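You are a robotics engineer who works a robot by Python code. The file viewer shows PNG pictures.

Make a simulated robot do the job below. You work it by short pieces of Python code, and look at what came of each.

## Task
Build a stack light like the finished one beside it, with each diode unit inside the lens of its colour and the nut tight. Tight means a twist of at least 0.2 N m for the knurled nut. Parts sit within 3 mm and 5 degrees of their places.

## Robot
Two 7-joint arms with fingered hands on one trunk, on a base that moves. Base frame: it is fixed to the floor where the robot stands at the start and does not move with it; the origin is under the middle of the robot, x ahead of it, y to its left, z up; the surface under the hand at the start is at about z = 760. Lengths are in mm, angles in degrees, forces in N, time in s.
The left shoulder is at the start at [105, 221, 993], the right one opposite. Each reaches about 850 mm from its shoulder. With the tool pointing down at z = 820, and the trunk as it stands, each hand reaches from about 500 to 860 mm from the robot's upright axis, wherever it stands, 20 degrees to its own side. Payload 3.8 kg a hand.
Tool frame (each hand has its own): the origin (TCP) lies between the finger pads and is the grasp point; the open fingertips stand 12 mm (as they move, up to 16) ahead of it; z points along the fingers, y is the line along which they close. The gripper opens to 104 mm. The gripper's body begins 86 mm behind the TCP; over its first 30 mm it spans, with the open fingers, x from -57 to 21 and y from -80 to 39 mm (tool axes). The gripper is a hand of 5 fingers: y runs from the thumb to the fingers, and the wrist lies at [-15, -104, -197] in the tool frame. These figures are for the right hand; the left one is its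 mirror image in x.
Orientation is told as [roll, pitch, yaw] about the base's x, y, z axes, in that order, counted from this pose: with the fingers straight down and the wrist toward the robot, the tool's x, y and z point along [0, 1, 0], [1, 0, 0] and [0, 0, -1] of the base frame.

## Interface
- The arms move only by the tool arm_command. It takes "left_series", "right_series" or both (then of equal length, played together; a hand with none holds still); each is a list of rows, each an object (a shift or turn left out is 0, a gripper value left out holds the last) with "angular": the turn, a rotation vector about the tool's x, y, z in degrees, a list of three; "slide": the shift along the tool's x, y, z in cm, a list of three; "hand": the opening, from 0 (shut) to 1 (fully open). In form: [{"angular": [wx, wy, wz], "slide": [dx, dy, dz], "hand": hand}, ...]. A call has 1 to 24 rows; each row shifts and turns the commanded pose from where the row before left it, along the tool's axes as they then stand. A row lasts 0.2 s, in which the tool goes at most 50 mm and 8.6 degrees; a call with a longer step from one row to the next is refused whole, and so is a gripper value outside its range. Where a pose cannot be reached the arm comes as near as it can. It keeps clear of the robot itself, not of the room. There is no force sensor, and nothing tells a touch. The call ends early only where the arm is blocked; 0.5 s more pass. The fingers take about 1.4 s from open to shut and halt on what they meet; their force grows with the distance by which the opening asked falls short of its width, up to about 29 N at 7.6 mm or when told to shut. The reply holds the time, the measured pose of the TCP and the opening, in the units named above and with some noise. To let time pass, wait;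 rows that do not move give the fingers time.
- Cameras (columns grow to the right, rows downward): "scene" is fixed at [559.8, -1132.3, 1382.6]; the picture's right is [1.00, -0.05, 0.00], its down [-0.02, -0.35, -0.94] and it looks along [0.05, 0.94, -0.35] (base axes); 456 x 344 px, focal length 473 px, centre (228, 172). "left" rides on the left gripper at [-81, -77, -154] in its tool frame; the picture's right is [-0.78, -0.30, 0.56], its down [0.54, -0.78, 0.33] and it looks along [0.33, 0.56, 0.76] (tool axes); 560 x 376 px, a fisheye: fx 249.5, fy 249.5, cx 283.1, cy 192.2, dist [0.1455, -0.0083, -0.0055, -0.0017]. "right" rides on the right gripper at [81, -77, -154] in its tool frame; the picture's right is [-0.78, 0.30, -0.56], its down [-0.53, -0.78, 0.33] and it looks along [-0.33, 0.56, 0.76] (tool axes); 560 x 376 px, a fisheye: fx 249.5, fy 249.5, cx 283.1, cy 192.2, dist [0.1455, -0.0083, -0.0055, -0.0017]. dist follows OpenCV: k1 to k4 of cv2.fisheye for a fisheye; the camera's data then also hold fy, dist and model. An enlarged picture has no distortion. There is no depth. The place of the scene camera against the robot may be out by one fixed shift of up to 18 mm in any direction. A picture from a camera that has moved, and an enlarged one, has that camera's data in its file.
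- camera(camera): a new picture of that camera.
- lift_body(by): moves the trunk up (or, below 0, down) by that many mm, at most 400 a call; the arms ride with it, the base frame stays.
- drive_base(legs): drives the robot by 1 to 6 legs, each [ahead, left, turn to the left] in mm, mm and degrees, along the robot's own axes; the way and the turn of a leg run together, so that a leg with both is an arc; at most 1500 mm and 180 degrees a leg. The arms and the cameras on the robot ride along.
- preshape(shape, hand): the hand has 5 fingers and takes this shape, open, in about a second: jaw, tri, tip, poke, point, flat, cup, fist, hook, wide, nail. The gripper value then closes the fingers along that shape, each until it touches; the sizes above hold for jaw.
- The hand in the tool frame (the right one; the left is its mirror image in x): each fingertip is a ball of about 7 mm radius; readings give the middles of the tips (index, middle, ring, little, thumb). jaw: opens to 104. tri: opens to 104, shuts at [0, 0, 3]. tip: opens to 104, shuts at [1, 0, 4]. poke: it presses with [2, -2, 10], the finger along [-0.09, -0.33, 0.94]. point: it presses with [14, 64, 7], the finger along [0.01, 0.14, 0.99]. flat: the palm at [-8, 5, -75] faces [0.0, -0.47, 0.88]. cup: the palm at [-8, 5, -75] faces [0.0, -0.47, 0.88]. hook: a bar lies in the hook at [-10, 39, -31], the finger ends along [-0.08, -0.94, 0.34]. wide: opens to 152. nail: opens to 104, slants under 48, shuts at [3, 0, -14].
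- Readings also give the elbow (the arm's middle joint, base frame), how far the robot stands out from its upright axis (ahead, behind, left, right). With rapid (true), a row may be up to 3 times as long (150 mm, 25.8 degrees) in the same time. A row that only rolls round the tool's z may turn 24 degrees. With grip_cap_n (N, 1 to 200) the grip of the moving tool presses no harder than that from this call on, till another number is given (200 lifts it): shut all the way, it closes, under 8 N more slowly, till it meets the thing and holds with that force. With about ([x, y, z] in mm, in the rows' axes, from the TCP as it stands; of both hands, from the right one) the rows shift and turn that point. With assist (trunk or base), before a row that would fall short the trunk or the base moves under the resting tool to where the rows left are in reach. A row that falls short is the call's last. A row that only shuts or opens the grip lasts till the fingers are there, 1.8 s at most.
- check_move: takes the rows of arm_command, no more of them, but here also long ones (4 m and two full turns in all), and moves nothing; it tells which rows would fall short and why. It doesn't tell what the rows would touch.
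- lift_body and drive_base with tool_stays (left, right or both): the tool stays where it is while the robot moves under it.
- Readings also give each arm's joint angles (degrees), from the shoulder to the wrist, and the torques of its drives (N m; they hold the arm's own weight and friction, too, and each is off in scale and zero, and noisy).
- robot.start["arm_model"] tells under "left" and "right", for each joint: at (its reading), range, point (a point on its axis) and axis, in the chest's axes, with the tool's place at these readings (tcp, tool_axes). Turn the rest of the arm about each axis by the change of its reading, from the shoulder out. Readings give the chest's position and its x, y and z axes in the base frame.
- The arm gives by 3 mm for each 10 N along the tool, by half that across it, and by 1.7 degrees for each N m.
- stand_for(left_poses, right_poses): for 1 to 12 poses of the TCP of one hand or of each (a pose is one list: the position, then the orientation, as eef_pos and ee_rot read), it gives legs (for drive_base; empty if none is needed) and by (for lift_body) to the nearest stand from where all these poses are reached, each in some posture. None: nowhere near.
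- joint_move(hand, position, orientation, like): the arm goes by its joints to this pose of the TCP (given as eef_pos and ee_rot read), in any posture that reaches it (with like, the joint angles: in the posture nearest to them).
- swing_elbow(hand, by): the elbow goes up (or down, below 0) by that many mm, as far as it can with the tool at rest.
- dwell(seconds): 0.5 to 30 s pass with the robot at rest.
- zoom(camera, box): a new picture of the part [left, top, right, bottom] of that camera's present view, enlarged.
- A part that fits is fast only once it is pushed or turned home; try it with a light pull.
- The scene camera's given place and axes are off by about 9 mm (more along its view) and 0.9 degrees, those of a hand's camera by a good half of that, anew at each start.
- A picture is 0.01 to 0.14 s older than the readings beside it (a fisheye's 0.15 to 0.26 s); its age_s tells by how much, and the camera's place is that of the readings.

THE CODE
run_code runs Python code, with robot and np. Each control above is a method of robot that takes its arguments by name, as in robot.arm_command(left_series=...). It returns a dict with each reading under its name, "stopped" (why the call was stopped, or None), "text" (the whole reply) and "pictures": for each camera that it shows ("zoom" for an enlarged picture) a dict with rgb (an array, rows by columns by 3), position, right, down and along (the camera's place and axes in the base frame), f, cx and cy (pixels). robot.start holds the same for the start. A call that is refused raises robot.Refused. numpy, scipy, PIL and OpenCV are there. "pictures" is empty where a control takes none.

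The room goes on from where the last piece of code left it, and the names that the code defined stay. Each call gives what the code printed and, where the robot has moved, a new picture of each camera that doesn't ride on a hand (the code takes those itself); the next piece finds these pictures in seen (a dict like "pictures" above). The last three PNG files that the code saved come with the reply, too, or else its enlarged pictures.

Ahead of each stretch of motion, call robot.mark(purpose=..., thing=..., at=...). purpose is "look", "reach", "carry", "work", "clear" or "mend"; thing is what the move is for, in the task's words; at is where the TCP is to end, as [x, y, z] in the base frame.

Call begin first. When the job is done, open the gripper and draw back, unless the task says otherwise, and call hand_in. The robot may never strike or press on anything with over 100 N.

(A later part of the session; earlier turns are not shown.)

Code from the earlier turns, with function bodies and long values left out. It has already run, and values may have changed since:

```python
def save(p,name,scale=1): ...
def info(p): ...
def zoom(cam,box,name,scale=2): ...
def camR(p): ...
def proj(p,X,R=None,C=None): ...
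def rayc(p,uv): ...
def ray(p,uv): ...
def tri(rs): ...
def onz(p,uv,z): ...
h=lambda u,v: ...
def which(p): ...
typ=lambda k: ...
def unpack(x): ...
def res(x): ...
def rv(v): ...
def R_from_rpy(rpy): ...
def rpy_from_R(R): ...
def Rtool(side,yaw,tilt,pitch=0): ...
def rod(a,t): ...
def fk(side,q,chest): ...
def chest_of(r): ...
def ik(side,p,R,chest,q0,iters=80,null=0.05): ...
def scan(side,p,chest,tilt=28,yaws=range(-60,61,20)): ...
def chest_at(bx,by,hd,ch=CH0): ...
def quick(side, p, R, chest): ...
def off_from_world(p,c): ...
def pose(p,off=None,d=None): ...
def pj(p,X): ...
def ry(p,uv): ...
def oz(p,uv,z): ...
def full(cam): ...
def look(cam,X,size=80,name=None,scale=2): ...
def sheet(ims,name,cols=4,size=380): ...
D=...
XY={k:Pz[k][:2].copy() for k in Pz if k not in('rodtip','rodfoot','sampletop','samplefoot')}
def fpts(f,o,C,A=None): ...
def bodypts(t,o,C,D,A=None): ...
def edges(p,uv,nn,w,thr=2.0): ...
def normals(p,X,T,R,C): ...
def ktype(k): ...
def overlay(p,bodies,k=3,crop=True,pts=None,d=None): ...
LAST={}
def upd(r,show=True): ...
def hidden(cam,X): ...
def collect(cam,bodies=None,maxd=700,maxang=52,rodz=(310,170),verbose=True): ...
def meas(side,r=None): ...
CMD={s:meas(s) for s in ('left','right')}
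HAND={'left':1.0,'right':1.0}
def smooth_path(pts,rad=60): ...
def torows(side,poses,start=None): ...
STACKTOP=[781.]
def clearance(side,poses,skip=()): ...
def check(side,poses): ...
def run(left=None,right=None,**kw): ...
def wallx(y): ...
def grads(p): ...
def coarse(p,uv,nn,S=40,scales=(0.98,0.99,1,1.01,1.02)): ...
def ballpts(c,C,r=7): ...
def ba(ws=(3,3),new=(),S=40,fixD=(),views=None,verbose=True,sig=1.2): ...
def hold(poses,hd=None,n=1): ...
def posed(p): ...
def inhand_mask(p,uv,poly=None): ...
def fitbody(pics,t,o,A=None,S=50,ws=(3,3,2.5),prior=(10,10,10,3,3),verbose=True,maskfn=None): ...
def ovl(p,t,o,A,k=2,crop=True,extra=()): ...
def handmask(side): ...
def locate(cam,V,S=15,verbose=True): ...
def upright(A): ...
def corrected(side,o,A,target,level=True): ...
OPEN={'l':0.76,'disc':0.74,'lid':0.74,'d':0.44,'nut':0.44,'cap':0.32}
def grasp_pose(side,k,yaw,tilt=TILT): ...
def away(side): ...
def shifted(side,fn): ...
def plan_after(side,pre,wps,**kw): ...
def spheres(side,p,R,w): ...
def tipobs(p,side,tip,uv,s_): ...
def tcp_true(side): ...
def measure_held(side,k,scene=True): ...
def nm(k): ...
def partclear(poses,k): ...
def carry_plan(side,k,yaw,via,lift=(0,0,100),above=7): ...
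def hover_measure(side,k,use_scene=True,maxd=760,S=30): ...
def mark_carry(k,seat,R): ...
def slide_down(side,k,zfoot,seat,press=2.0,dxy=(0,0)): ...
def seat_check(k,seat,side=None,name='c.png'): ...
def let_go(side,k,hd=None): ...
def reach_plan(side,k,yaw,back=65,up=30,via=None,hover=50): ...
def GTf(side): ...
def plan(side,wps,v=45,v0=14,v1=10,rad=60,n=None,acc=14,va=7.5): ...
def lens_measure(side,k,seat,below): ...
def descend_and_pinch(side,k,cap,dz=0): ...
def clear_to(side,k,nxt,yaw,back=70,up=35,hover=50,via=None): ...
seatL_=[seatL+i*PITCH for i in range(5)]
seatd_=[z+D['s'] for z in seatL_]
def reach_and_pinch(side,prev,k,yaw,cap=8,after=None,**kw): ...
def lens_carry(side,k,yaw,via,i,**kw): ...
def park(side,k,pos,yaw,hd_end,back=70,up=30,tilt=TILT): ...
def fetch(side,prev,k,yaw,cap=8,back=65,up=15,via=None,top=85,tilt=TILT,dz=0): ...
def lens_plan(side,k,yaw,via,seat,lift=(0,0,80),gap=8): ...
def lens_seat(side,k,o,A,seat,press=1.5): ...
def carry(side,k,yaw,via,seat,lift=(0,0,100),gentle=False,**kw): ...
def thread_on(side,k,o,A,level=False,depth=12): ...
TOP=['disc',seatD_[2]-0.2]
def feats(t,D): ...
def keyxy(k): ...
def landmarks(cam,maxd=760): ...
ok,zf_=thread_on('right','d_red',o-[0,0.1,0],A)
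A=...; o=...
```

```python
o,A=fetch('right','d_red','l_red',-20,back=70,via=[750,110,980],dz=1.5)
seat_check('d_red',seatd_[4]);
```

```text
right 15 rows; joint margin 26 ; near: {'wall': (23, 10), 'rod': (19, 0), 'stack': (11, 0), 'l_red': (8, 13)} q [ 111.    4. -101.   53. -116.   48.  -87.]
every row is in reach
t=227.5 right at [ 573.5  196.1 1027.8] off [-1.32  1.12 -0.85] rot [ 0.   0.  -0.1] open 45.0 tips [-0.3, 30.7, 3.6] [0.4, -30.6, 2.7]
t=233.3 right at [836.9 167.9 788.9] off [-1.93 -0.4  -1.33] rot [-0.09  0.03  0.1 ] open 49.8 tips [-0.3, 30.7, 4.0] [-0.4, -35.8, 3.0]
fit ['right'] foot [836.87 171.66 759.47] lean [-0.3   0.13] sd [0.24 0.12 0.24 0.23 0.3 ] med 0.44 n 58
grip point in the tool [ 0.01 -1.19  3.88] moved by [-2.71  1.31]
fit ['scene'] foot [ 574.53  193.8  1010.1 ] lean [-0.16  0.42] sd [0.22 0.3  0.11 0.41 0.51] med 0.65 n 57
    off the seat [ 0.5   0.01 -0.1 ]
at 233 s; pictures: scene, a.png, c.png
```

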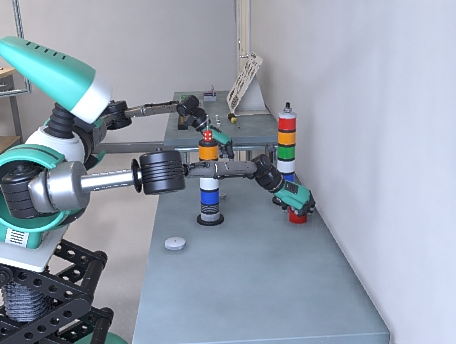

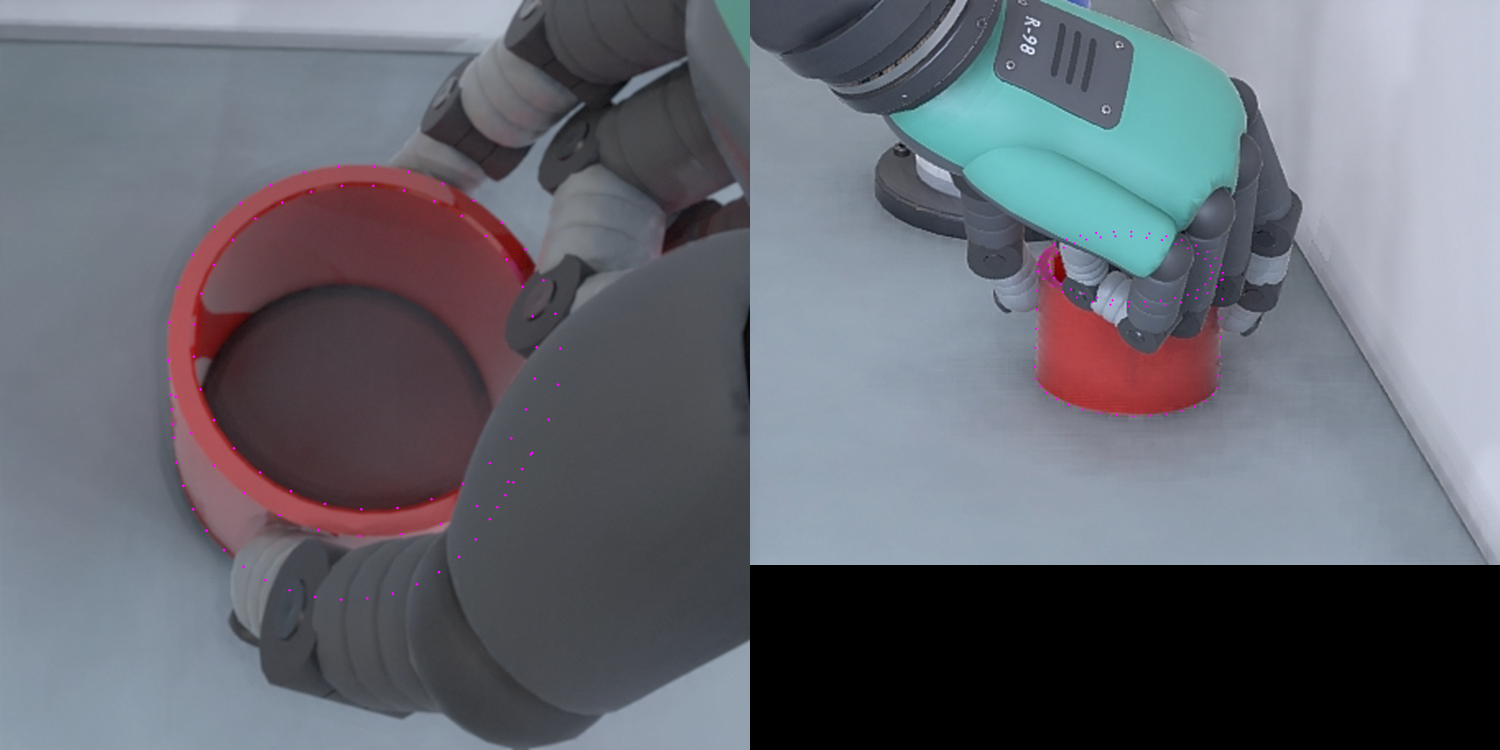

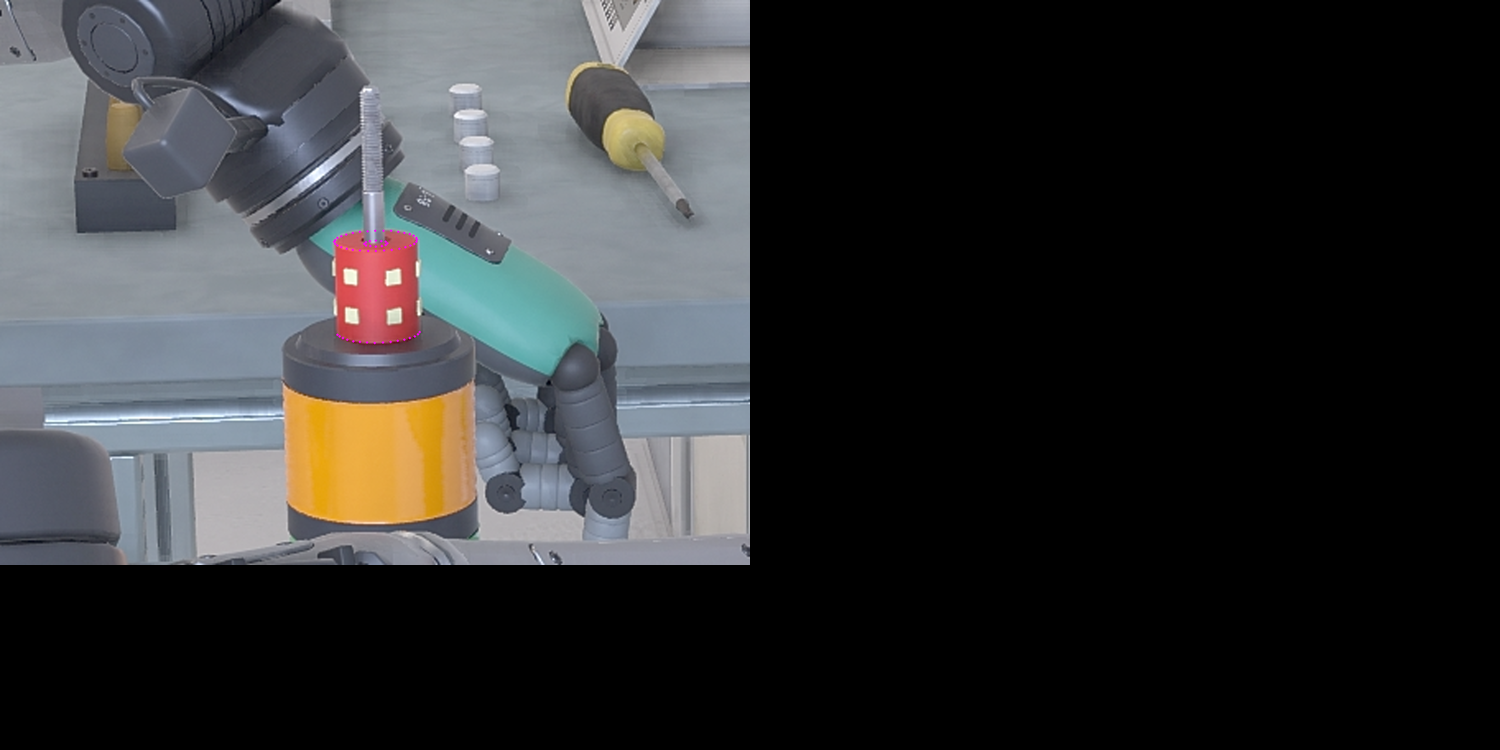

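```python
poses=lens_plan('right','l_red',10,[125,-60,0],seatL_[4],lift=(-10,-10,120)); w=clearance('right',poses[:11]); print({k:w[k] for k in ('rod','stack','sample','wall')})
assert w['rod'][0]>30 and w['stack'][0]>30
o,A=lens_carry('right','l_red',10,[125,-60,0],4,lift=(-10,-10,120))
```

```text
17 rows; near the tip: [[50.0, -24.0, 34.0], [21.0, -10.0, 34.0], [6.0, -3.0, 24.0], [0.0, -0.0, 1.0], [0.0, 0.0, -33.0]]
right 11 rows; joint margin 27 ; near: {'table': (37, 0), 'wall': (39, 0)} q [ 141.   22.  -77.   80.  -81.   76. -115.]
{'rod': (62, 10), 'stack': (78, 0), 'sample': (85, 0), 'wall': (39, 0)}
17 rows; near the tip: [[50.0, -24.0, 34.0], [21.0, -10.0, 34.0], [6.0, -3.0, 24.0], [0.0, -0.0, 1.0], [0.0, 0.0, -33.0]]
right 19 rows; joint margin 27 ; near: {'table': (37, 0), 'wall': (39, 0), 'rod': (7, 18), 'stack': (24, 18)} q [132.  27. -77. 103. -93.  72. -98.]
part near {'rod': 0.0}
every row is in reach
t=237.2 right at [ 574.   192.4 1043.1] off [-1.53  0.25 -1.44] rot [-0.05  0.3   0.2 ] open 49.6 tips [-0.3, 30.7, 4.0] [-0.2, -33.8, 2.7]
locate right ['nut', 'sample', 'sample'] [ 1.   -0.27 -0.07  0.04 -0.11  0.03] sd [0.36 0.29 0.17] med 0.42
fit ['right'] foot [ 574.13  195.97 1013.16] lean [-0.31 -0.47] sd [0.24 0.24 0.31 0.35 0.26] med 0.38 n 62
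fit ['right', 'scene'] foot [ 573.93  195.83 1013.69] lean [-0.25 -0.38] sd [0.08 0.09 0.05 0.14 0.13] med 0.51 n 134
    off the seat: hand camera [0.1  2.18 6.04] both [-0.1   2.04  6.57]
at 237 s; pictures: scene, a.png
```

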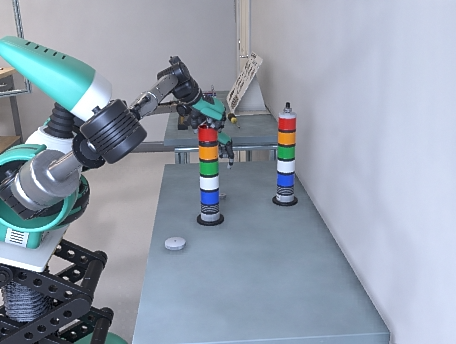

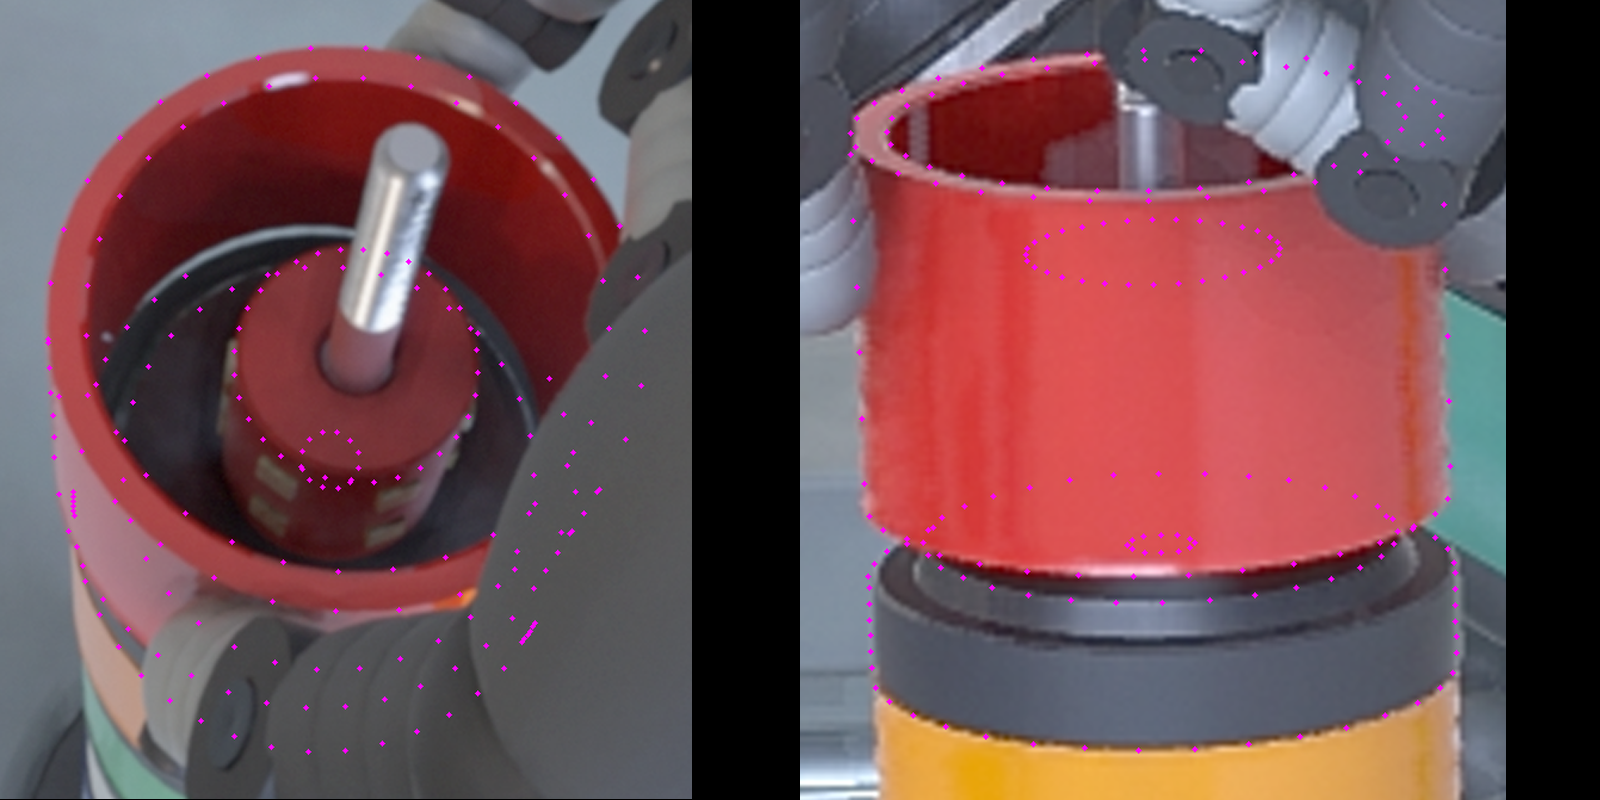

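```python
ok=lens_seat('right','l_red',o-[0.2,0.1,0],A,seatL_[4]+0.2); print(ok)
STACKTOP[0]=seatL_[4]+D['Hl']; TOP[:]=['l',seatL_[4]]
for yaw in (25,35,45):
    g,Rg=grasp_pose('right','lid',yaw); p,R=CMD['right']; HAND['right']=OPEN['l']
    poses=plan('right',[(p+away('right')*80+[0,0,10],R,None),(g+[0,0,100],Rg,OPEN['lid']),(g+[0,0,30],None,None),(g,None,None,13)],rad=[70,70,.1],v1=5); HAND['right']=0.0
    w=clearance('right',poses); check('right',poses)
```

```text
correction [ 0.45 -1.94 -1.37]
t=238.3 right at [ 575.6  190.8 1036.1] off [-0.38  0.58 -0.57] rot [-0.05  0.3   0.2 ] open 49.6 tips [-0.3, 30.7, 4.0] [-0.2, -33.8, 2.7]
fit ['scene'] foot [ 574.18  193.82 1006.66] lean [-0.22 -0.  ] sd [0.12 0.3  0.1  0.15 0.17] med 0.74 n 80
    off the seat [ 0.15  0.02 -0.66]
True
right 13 rows; joint margin 1 ; near: {'table': (2, 12), 'rod': (32, 0), 'stack': (10, 0), 'lid': (7, 12)} q [ 101.   73.  -95.  142. -114.   40. -120.]
every row is in reach
right fingertips at the last pose, as now bent (base frame): [[503.0, 53.0, 768.0], [487.0, 6.0, 819.0], [494.0, -12.0, 818.0], [498.0, -24.0, 816.0], [444.0, 25.0, 769.0]]
right 13 rows; joint margin 6 ; near: {'table': (2, 12), 'rod': (32, 0), 'stack': (10, 0), 'lid': (7, 12)} q [ 100.   72.  -92.  137.  -98.   39. -141.]
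every row is in reach
right fingertips at the last pose, as now bent (base frame): [[500.0, 58.0, 768.0], [493.0, 9.0, 819.0], [502.0, -8.0, 818.0], [509.0, -19.0, 816.0], [447.0, 20.0, 769.0]]
right 13 rows; joint margin 12 ; near: {'table': (2, 12), 'rod': (32, 0), 'stack': (10, 0), 'lid': (7, 12)} q [  96.   69.  -87.  131.  -85.   43. -160.]
every row is in reach
right fingertips at the last pose, as now bent (base frame): [[497.0, 62.0, 768.0], [499.0, 12.0, 819.0], [510.0, -2.0, 818.0], [519.0, -12.0, 816.0], [451.0, 16.0, 769.0]]
at 238 s; pictures: scene, b.png
```

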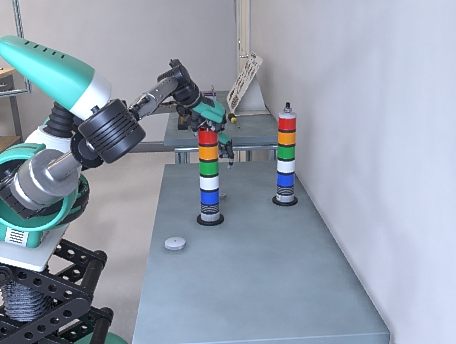

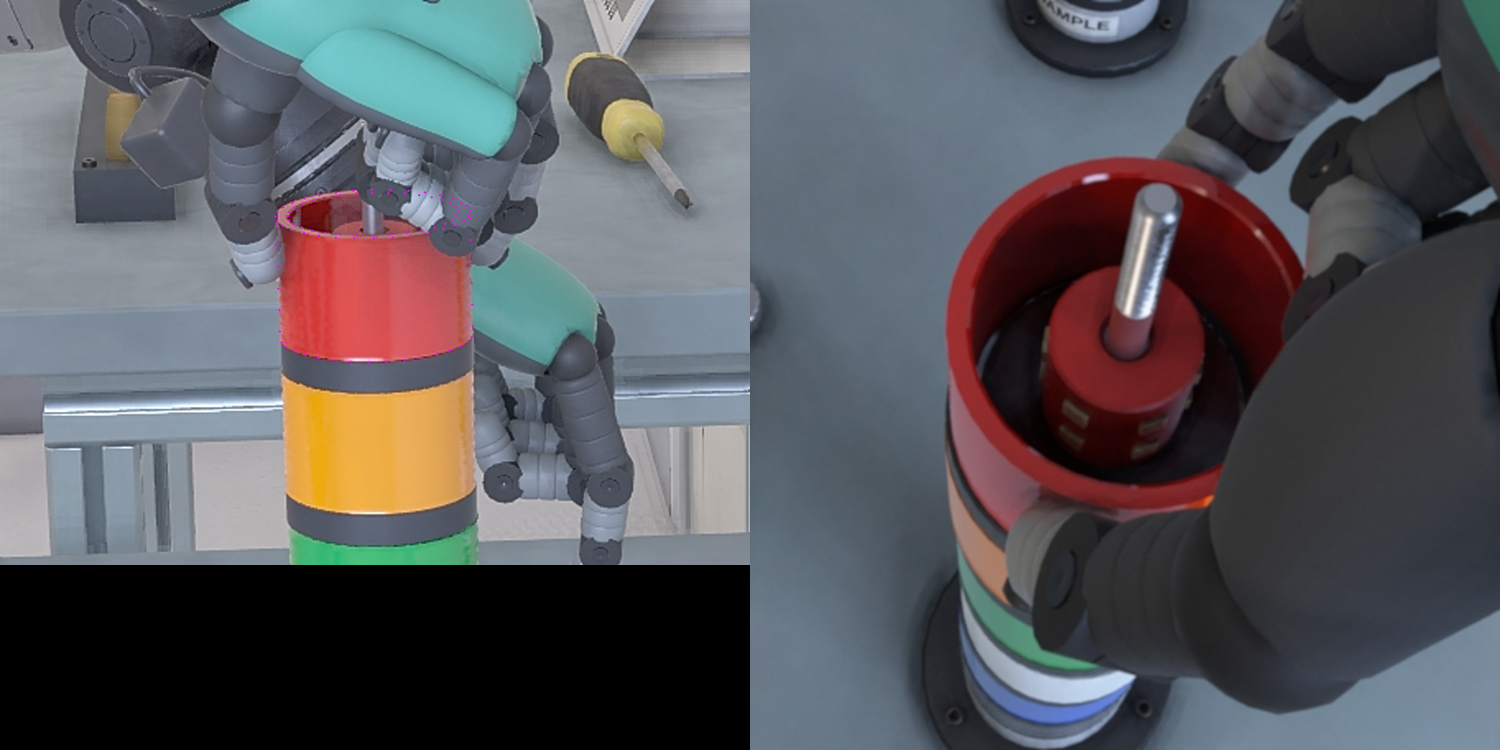

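```python
o,A=fetch('right','l_red','lid',40,back=80,up=10,top=100,dz=1.3)
seat_check('l_red',seatL_[4]);
```

```text
right 13 rows; joint margin 9 ; near: {'rod': (32, 0), 'stack': (10, 0), 'lid': (7, 12)} q [  98.   71.  -90.  134.  -91.   41. -151.]
every row is in reach
t=240.1 right at [ 575.8  190.7 1035.7] off [-0.18  0.48 -0.97] rot [-0.05  0.3   0.2 ] open 79.2 tips [-0.2, 45.5, 4.6] [0.4, -46.7, 3.1]
t=245.2 right at [475.4  38.2 773.8] off [-1.67  0.14  0.27] rot [-0.05  0.22 -0.  ] open 50.2 tips [0.2, 29.8, 4.0] [0.2, -36.3, 2.9]
fit ['right'] foot [472.21  37.47 759.79] lean [-0.33  0.63] sd [0.12 0.19 0.33 0.59 0.45] med 0.43 n 36
grip point in the tool [-0.75 -2.05  3.51] moved by [-3.46 -2.26]
fit ['scene'] foot [ 574.28  193.82 1006.68] lean [-0.03 -0.06] sd [0.1  0.3  0.1  0.14 0.14] med 0.51 n 91
    off the seat [ 0.25  0.03 -0.44]
at 245 s; pictures: scene, a.png, c.png
```

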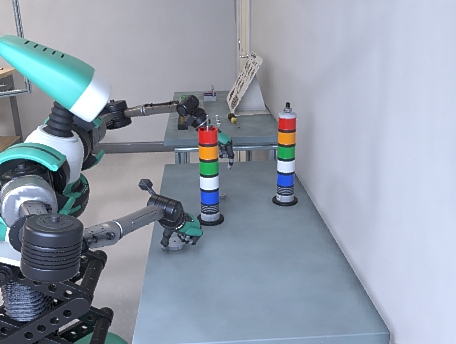

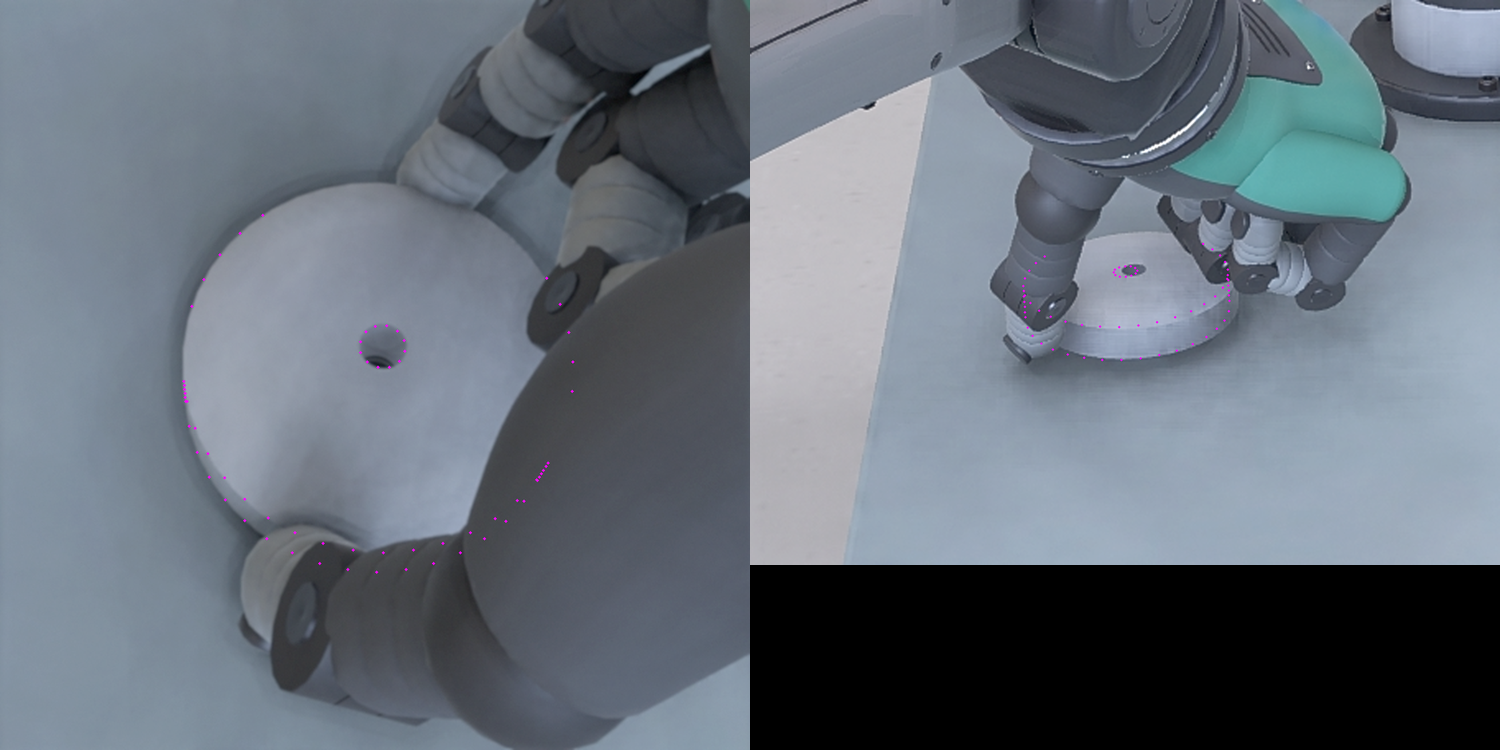

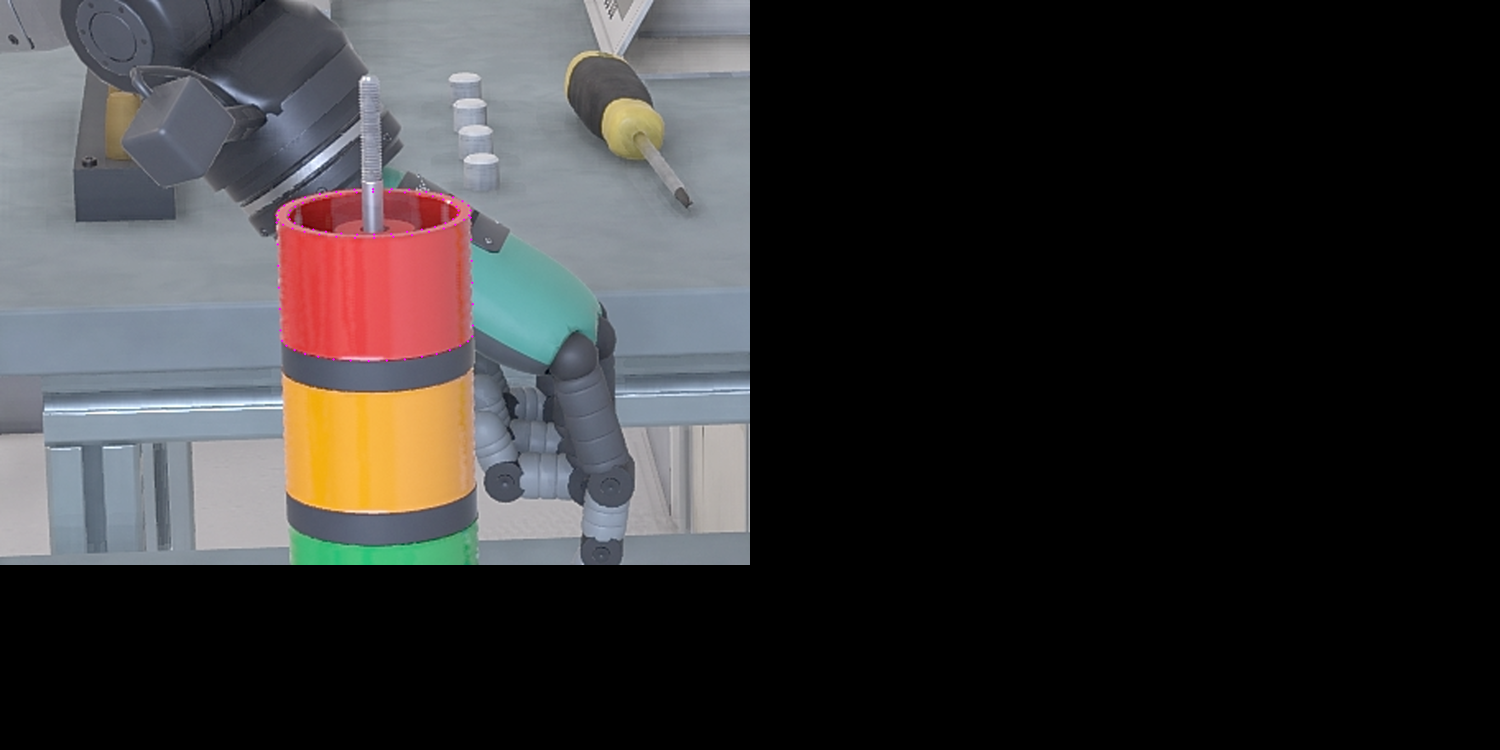

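```python
_f3=feats
def feats(t,D):
    if t=='lid': return [('c',D['R'],D['s']+D['t']),('h',3.3,D['Hlid']),('n',D['R'],D['s']),('s',D['R'],D['s']+1,D['s']+D['t']-1)]
    return _f3(t,D)
seatLid=1006.7+D['Hl']-D['s']
o,A,pa,pb=carry('right','lid',10,[-45,-105,30],seatLid,lift=(5,0,120))
```

```text
right 15 rows; joint margin 6 ; near: {'table': (18, 0), 'rod': (12, 12)} q [ 136.   24.  -74.   95.  -88.   76. -102.]
part near {'rod': 7.0}
t=248.4 right at [ 575.9  191.9 1100.8] off [-0.28 -1.29 -1.43] rot [ 0.12 -0.08  0.1 ] open 49.9 tips [0.2, 29.8, 4.0] [0.2, -36.3, 2.9]
locate right ['nut', 'sample', 'sample'] [ 0.36  0.42 -0.77 -0.03 -0.05  0.05] sd [0.38 0.3  0.17] med 0.43
fit ['right'] foot [ 572.82  192.51 1087.18] lean [0.84 0.9 ] sd [0.2  0.14 0.4  0.5  0.43] med 0.35 n 42
fit ['right', 'scene'] foot [ 572.82  192.66 1087.41] lean [ 0.46 -0.05] sd [0.07 0.06 0.07 0.22 0.23] med 0.7 n 97
    off the rod: hand camera [-1.21 -1.28  4.9 ] both [-1.21 -1.14  5.13]
at 248 s; pictures: scene, a.png
```

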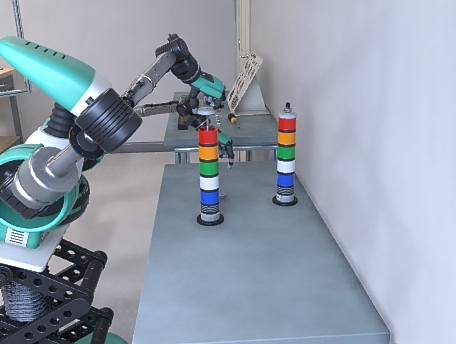

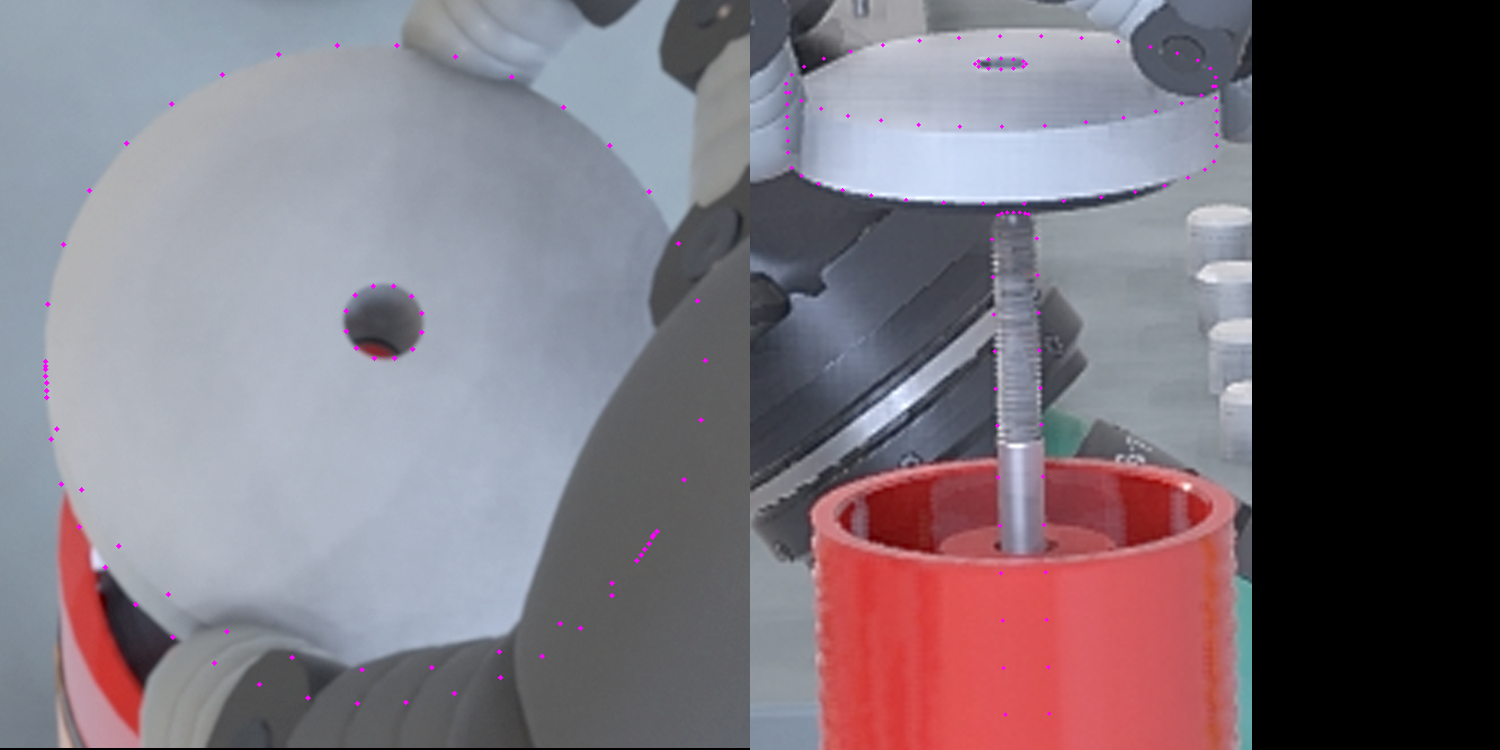

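```python
ok,zf_=thread_on('right','lid',o,A,depth=9); print(ok)
if ok: o,A=slide_down('right','lid',zf_,seatLid,dxy=(0.0,0.2),press=1.5)
```

```text
correction [ 1.21  1.14 -2.13]
t=250.1 right at [ 575.2  195.  1087.4] off [-2.19  0.68 -0.7 ] rot [ 0.12 -0.08  0.  ] open 49.7 tips [0.2, 29.8, 4.0] [-0.8, -36.8, 3.3]
fit ['scene'] foot [ 576.11  193.8  1075.27] lean [-0.53  0.49] sd [0.1  0.5  0.12 0.17 0.21] med 0.79 n 65
    on the rod [ 2.08  0.01 -7.  ]
False
at 250 s; pictures: scene, b.png
```

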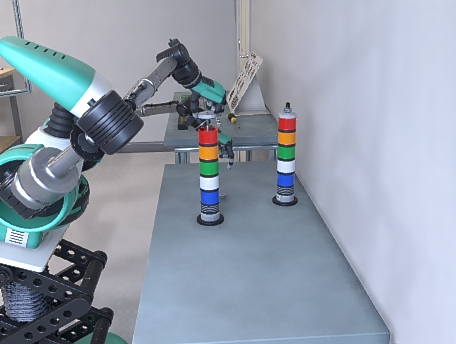

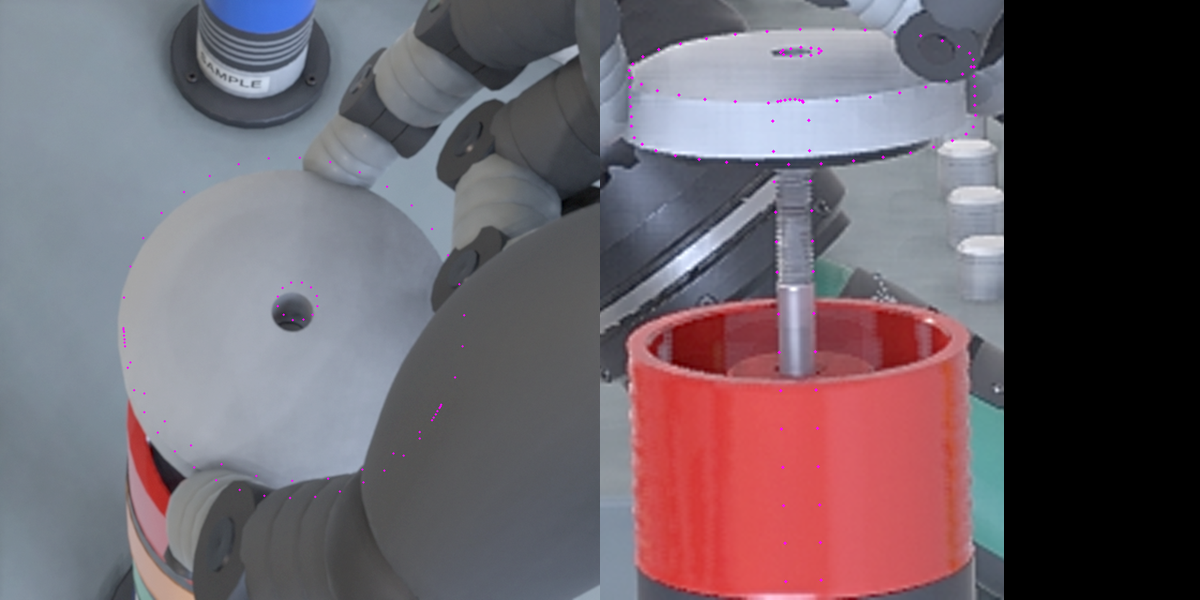

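```python
o,A=slide_down('right','lid',zf_,seatLid,dxy=(-0.2,0.0),press=1.8)
```

```text
right 5 rows; joint margin 24 ; near: {'rod': (5, 4), 'stack': (-2, 4)} q [139.  28. -84. 102. -87.  66. -99.]
t=251.4 right at [ 575.8  193.9 1052. ] off [-1.39 -0.42 -0.73] rot [ 0.23 -0.16  0.1 ] open 49.7 tips [0.2, 29.8, 4.0] [0.1, -35.7, 4.2]
fit ['scene'] foot [ 574.88  193.82 1039.94] lean [-0.96 -0.97] sd [0.1  0.3  0.1  0.19 0.23] med 0.83 n 64
    off the seat [0.85 0.02 0.24]
at 251 s; pictures: scene, c.png
```

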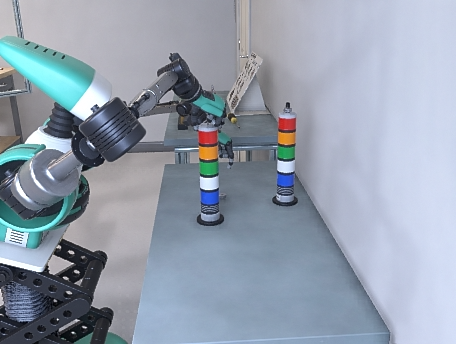

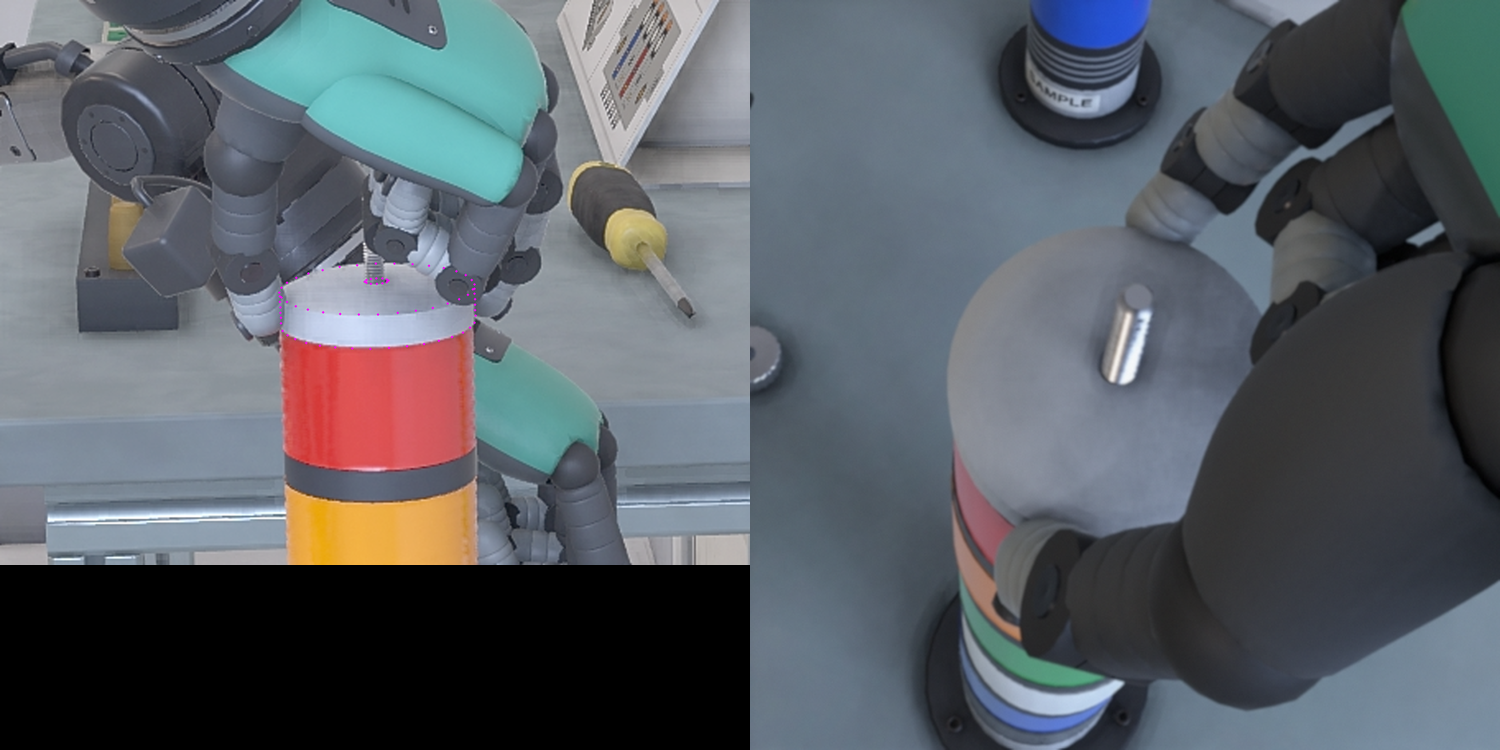

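```python
def yaw_range(side,p,chest,tilt=0,q0=None,step=8):
    q0=q0 or ([130,55,-80,100,100,-80,50] if side=='left' else [135,20,-75,90,-90,80,-100]); out=[]
    qs,e,a,_=ik(side,p,Rtool(side,0,tilt),chest,q0)
    if e>1 or a>.5: return None
    for sg in (1,-1):
        q=qs; y=0
        while abs(y)<260:
            q2,e,a,_=ik(side,p,Rtool(side,y+sg*step,tilt),chest,q,iters=45,null=0.03)
            if e>1 or a>.5 or abs(q2-q).max()>35: break
            q=q2; y+=sg*step
        out.append((y,q.round(0).astype(int).tolist()))
    return out
ch=chest_of(LAST); pn=np.r_[XY['rod'],1090]
for side in ('left','right'):
    for dz,dx,pit in [(0,0,0),(100,-30,-5),(200,-60,-10),(300,-100,-19)]:
        c=(ch[0]+[dx,0,dz],rv([0,pit,0])@ch[1]); print(side,dz,yaw_range(side,pn,c))
print('tilt 20',yaw_range('left',pn,ch,20))
for ys in ([90,45,0,-45,-90],[130,90,45,0,-45,-90,-130],[90,45,0,-45,-90,-135,-170]):
    r=robot.stand_for(left_poses=[[*map(float,pn),0,0,y] for y in ys]); print(ys,r['text'])
```

```text
left 0 [(72, [169, 13, -117, 82, 116, -115, 119]), (-136, [140, 25, -90, 58, 149, -115, -80])]
left 100 [(120, [156, -3, -141, 66, 144, -115, 154]), (-160, [137, 17, -117, 56, 157, -115, -118])]
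left 200 [(136, [133, -2, -139, 59, 142, -112, 172]), (-200, [129, 0, -139, 51, 152, -115, -168])]
left 300 [(144, [105, -8, -145, 36, 142, -110, 172]), (-192, [99, -8, -147, 24, 154, -115, -170])]
right 0 [(64, [130, 13, -66, 78, -79, 85, -171]), (-56, [162, -20, -111, 46, -64, 115, -74])]
right 100 [(64, [117, 18, -74, 87, -83, 73, -172]), (-72, [144, -23, -115, 45, -65, 115, -55])]
right 200 [(56, [110, 21, -89, 91, -90, 59, -163]), (-72, [123, -21, -110, 48, -82, 111, -49])]
right 300 [(56, [94, 17, -98, 82, -93, 47, -168]), (-64, [97, -22, -108, 43, -101, 103, -55])]
tilt 20 [(88, [169, 17, -112, 91, 110, -115, 150]), (-112, [144, 20, -104, 50, 160, -115, -57])]
[90, 45, 0, -45, -90] legs: [[75.0, 0.0, 0.0]]
by: 200.0
[130, 90, 45, 0, -45, -90, -130] legs: [[75.0, -75.0, 0.0]]
by: 200.0
[90, 45, 0, -45, -90, -135, -170] legs: [[150.0, -75.0, 0.0]]
by: 100.0
at 251 s; pictures: scene
```

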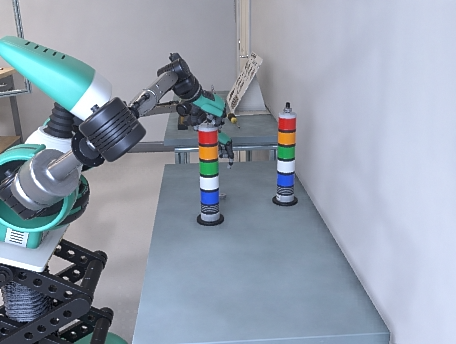

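```python
def test_roll(z,y0,n,step=15):
    p,R=CMD['left']; P=[(p+[0,0,120],R,None),(np.array([600,330,z+30.]),Rtool('left',0,0),None),(np.r_[XY['rod'],z+20],Rtool('left',y0/2,0),None),(np.r_[XY['rod'],z],Rtool('left',y0,0),None)]
    rows=torows('left',P)+[{'angular':[0,0,step]}]*n
    r=robot.check_move(left_series=rows); print(y0,r['text'].split('left fingertips')[0])
for y0 in (30,45,60,75): test_roll(1095,y0,16)
```

```text
30 left hand would fall short: row 16, 17, 18, 19, 20 (row 16: joint 5, 6 at its end (1 is at the shoulder); short by 2.0 mm and 8.0 degrees; the last pose is in reach with the trunk moved by 200.0 mm; with assist the robot looks for a place from which the rows are in reach)

45 left hand would fall short: row 17, 18, 19, 20 (row 17: joint 5, 6 at its end (1 is at the shoulder); short by 2.0 mm and 8.0 degrees; the last pose is in reach with the trunk moved by 200.0 mm; with assist the robot looks for a place from which the rows are in reach)

60 left hand would fall short: row 18, 19, 20 (row 18: joint 5, 6 at its end (1 is at the shoulder); short by 2.0 mm and 8.0 degrees; the last pose is in reach with the trunk moved by 200.0 mm; with assist the robot looks for a place from which the rows are in reach)

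75 left hand would fall short: row 4, 19, 20 (row 4: joint 1, 6 at its end (1 is at the shoulder); short by 1.0 mm and 3.0 degrees; the last pose is in reach with the trunk moved by 100.0 mm; with assist the robot looks for a place from which the rows are in reach)
at 251 s; pictures: scene
```

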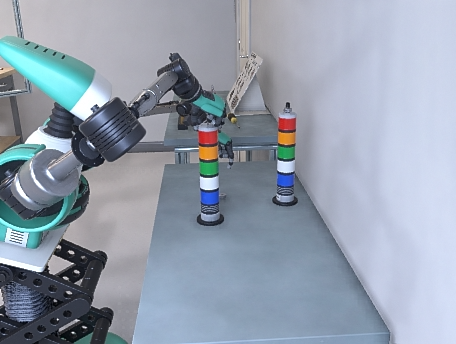

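```python
STACKTOP[0]=seatLid+15; TOP[:]=['lid',seatLid+0.2]
park('right','lid',[590,-120,880],0,0.6,back=90,up=10)
o,A=seat_check('lid',seatLid)
side='left'; k='nut'
pa=look(side,np.r_[XY[k],D['z0']+10],55); locate(side,[v for v in landmarks(side,450) if v[1]!=k]+[(pa,k)],S=30)
tt,Rr=tcp_true(side); print('arm offset',tt-CMD[side][0])
R=CMD[side][1]; g=np.r_[XY[k],D['z0']+10.8]-R@np.array([-0.2,-1,3.5])-(tt-CMD[side][0])*[.6,.6,.6]
poses=hold(plan(side,[(g+[0,0,45],None,None),(g,None,None,14)],v=30,v0=12,v1=4,acc=9,rad=25),n=2); w=clearance(side,poses)
robot.mark(purpose='reach',thing='knurled nut',at=g.round(1).tolist())
run(left=poses)
pa=look(side,np.r_[XY[k],D['z0']+10],60); locate(side,[v for v in landmarks(side,450) if v[1]!=k]+[(pa,k)],S=30); tt,Rr=tcp_true(side)
print('nut at grip height, in the tool',Rr.T@(np.r_[XY[k],D['z0']+10]-tt))
pb=look('scene',np.r_[XY[k],D['z0']+10],60)
sheet([overlay(pa,['nut'],crop=False),overlay(pb,['nut'],crop=False)],'a.png',2,750)
```

```text
right 12 rows; joint margin 17 ; near: {'rod': (15, 0), 'stack': (4, 0)} q [ 114.   86.  -85.  127.  -92.   53. -128.]
t=255.6 right at [ 589.2 -120.5  881.4] off [-0.8 -0.5  1.4] rot [ 0.1  0.1 -0.1] open 63.0 tips [0.7, 38.4, 4.0] [0.1, -39.1, 3.2]
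fit ['scene'] foot [ 574.35  193.78 1039.55] lean [0.05 0.26] sd [0.09 0.3  0.11 0.22 0.23] med 0.95 n 69
    off the seat [ 0.32 -0.01 -0.16]
locate left ['cap', 'sample', 'flange', 'nut'] [-0.32 -0.5   0.54  0.05  0.03  0.06] sd [0.18 0.14 0.17] med 0.48
arm offset [-1.15 -1.9  -0.9 ]
left 9 rows; joint margin 22 ; near: {'table': (3, 6), 'nut': (6, 5)} q [ 95.  78. -79. 122.  63. -59.  40.]
t=257.5 left at [620.4 359.  773.4] off [-0.06 -0.79 -1.14] rot [-0.1   0.02  0.1 ] open 45.1 tips [-0.5, 30.7, 3.9] [-0.1, -31.4, 3.3]
locate left ['sample', 'flange', 'nut'] [ 0.5   0.46  0.75 -0.04 -0.04  0.04] sd [0.09 0.18 0.14] med 0.41
nut at grip height, in the tool [-0.96 -1.5   4.43]
at 258 s; pictures: scene, c.png, a.png
```

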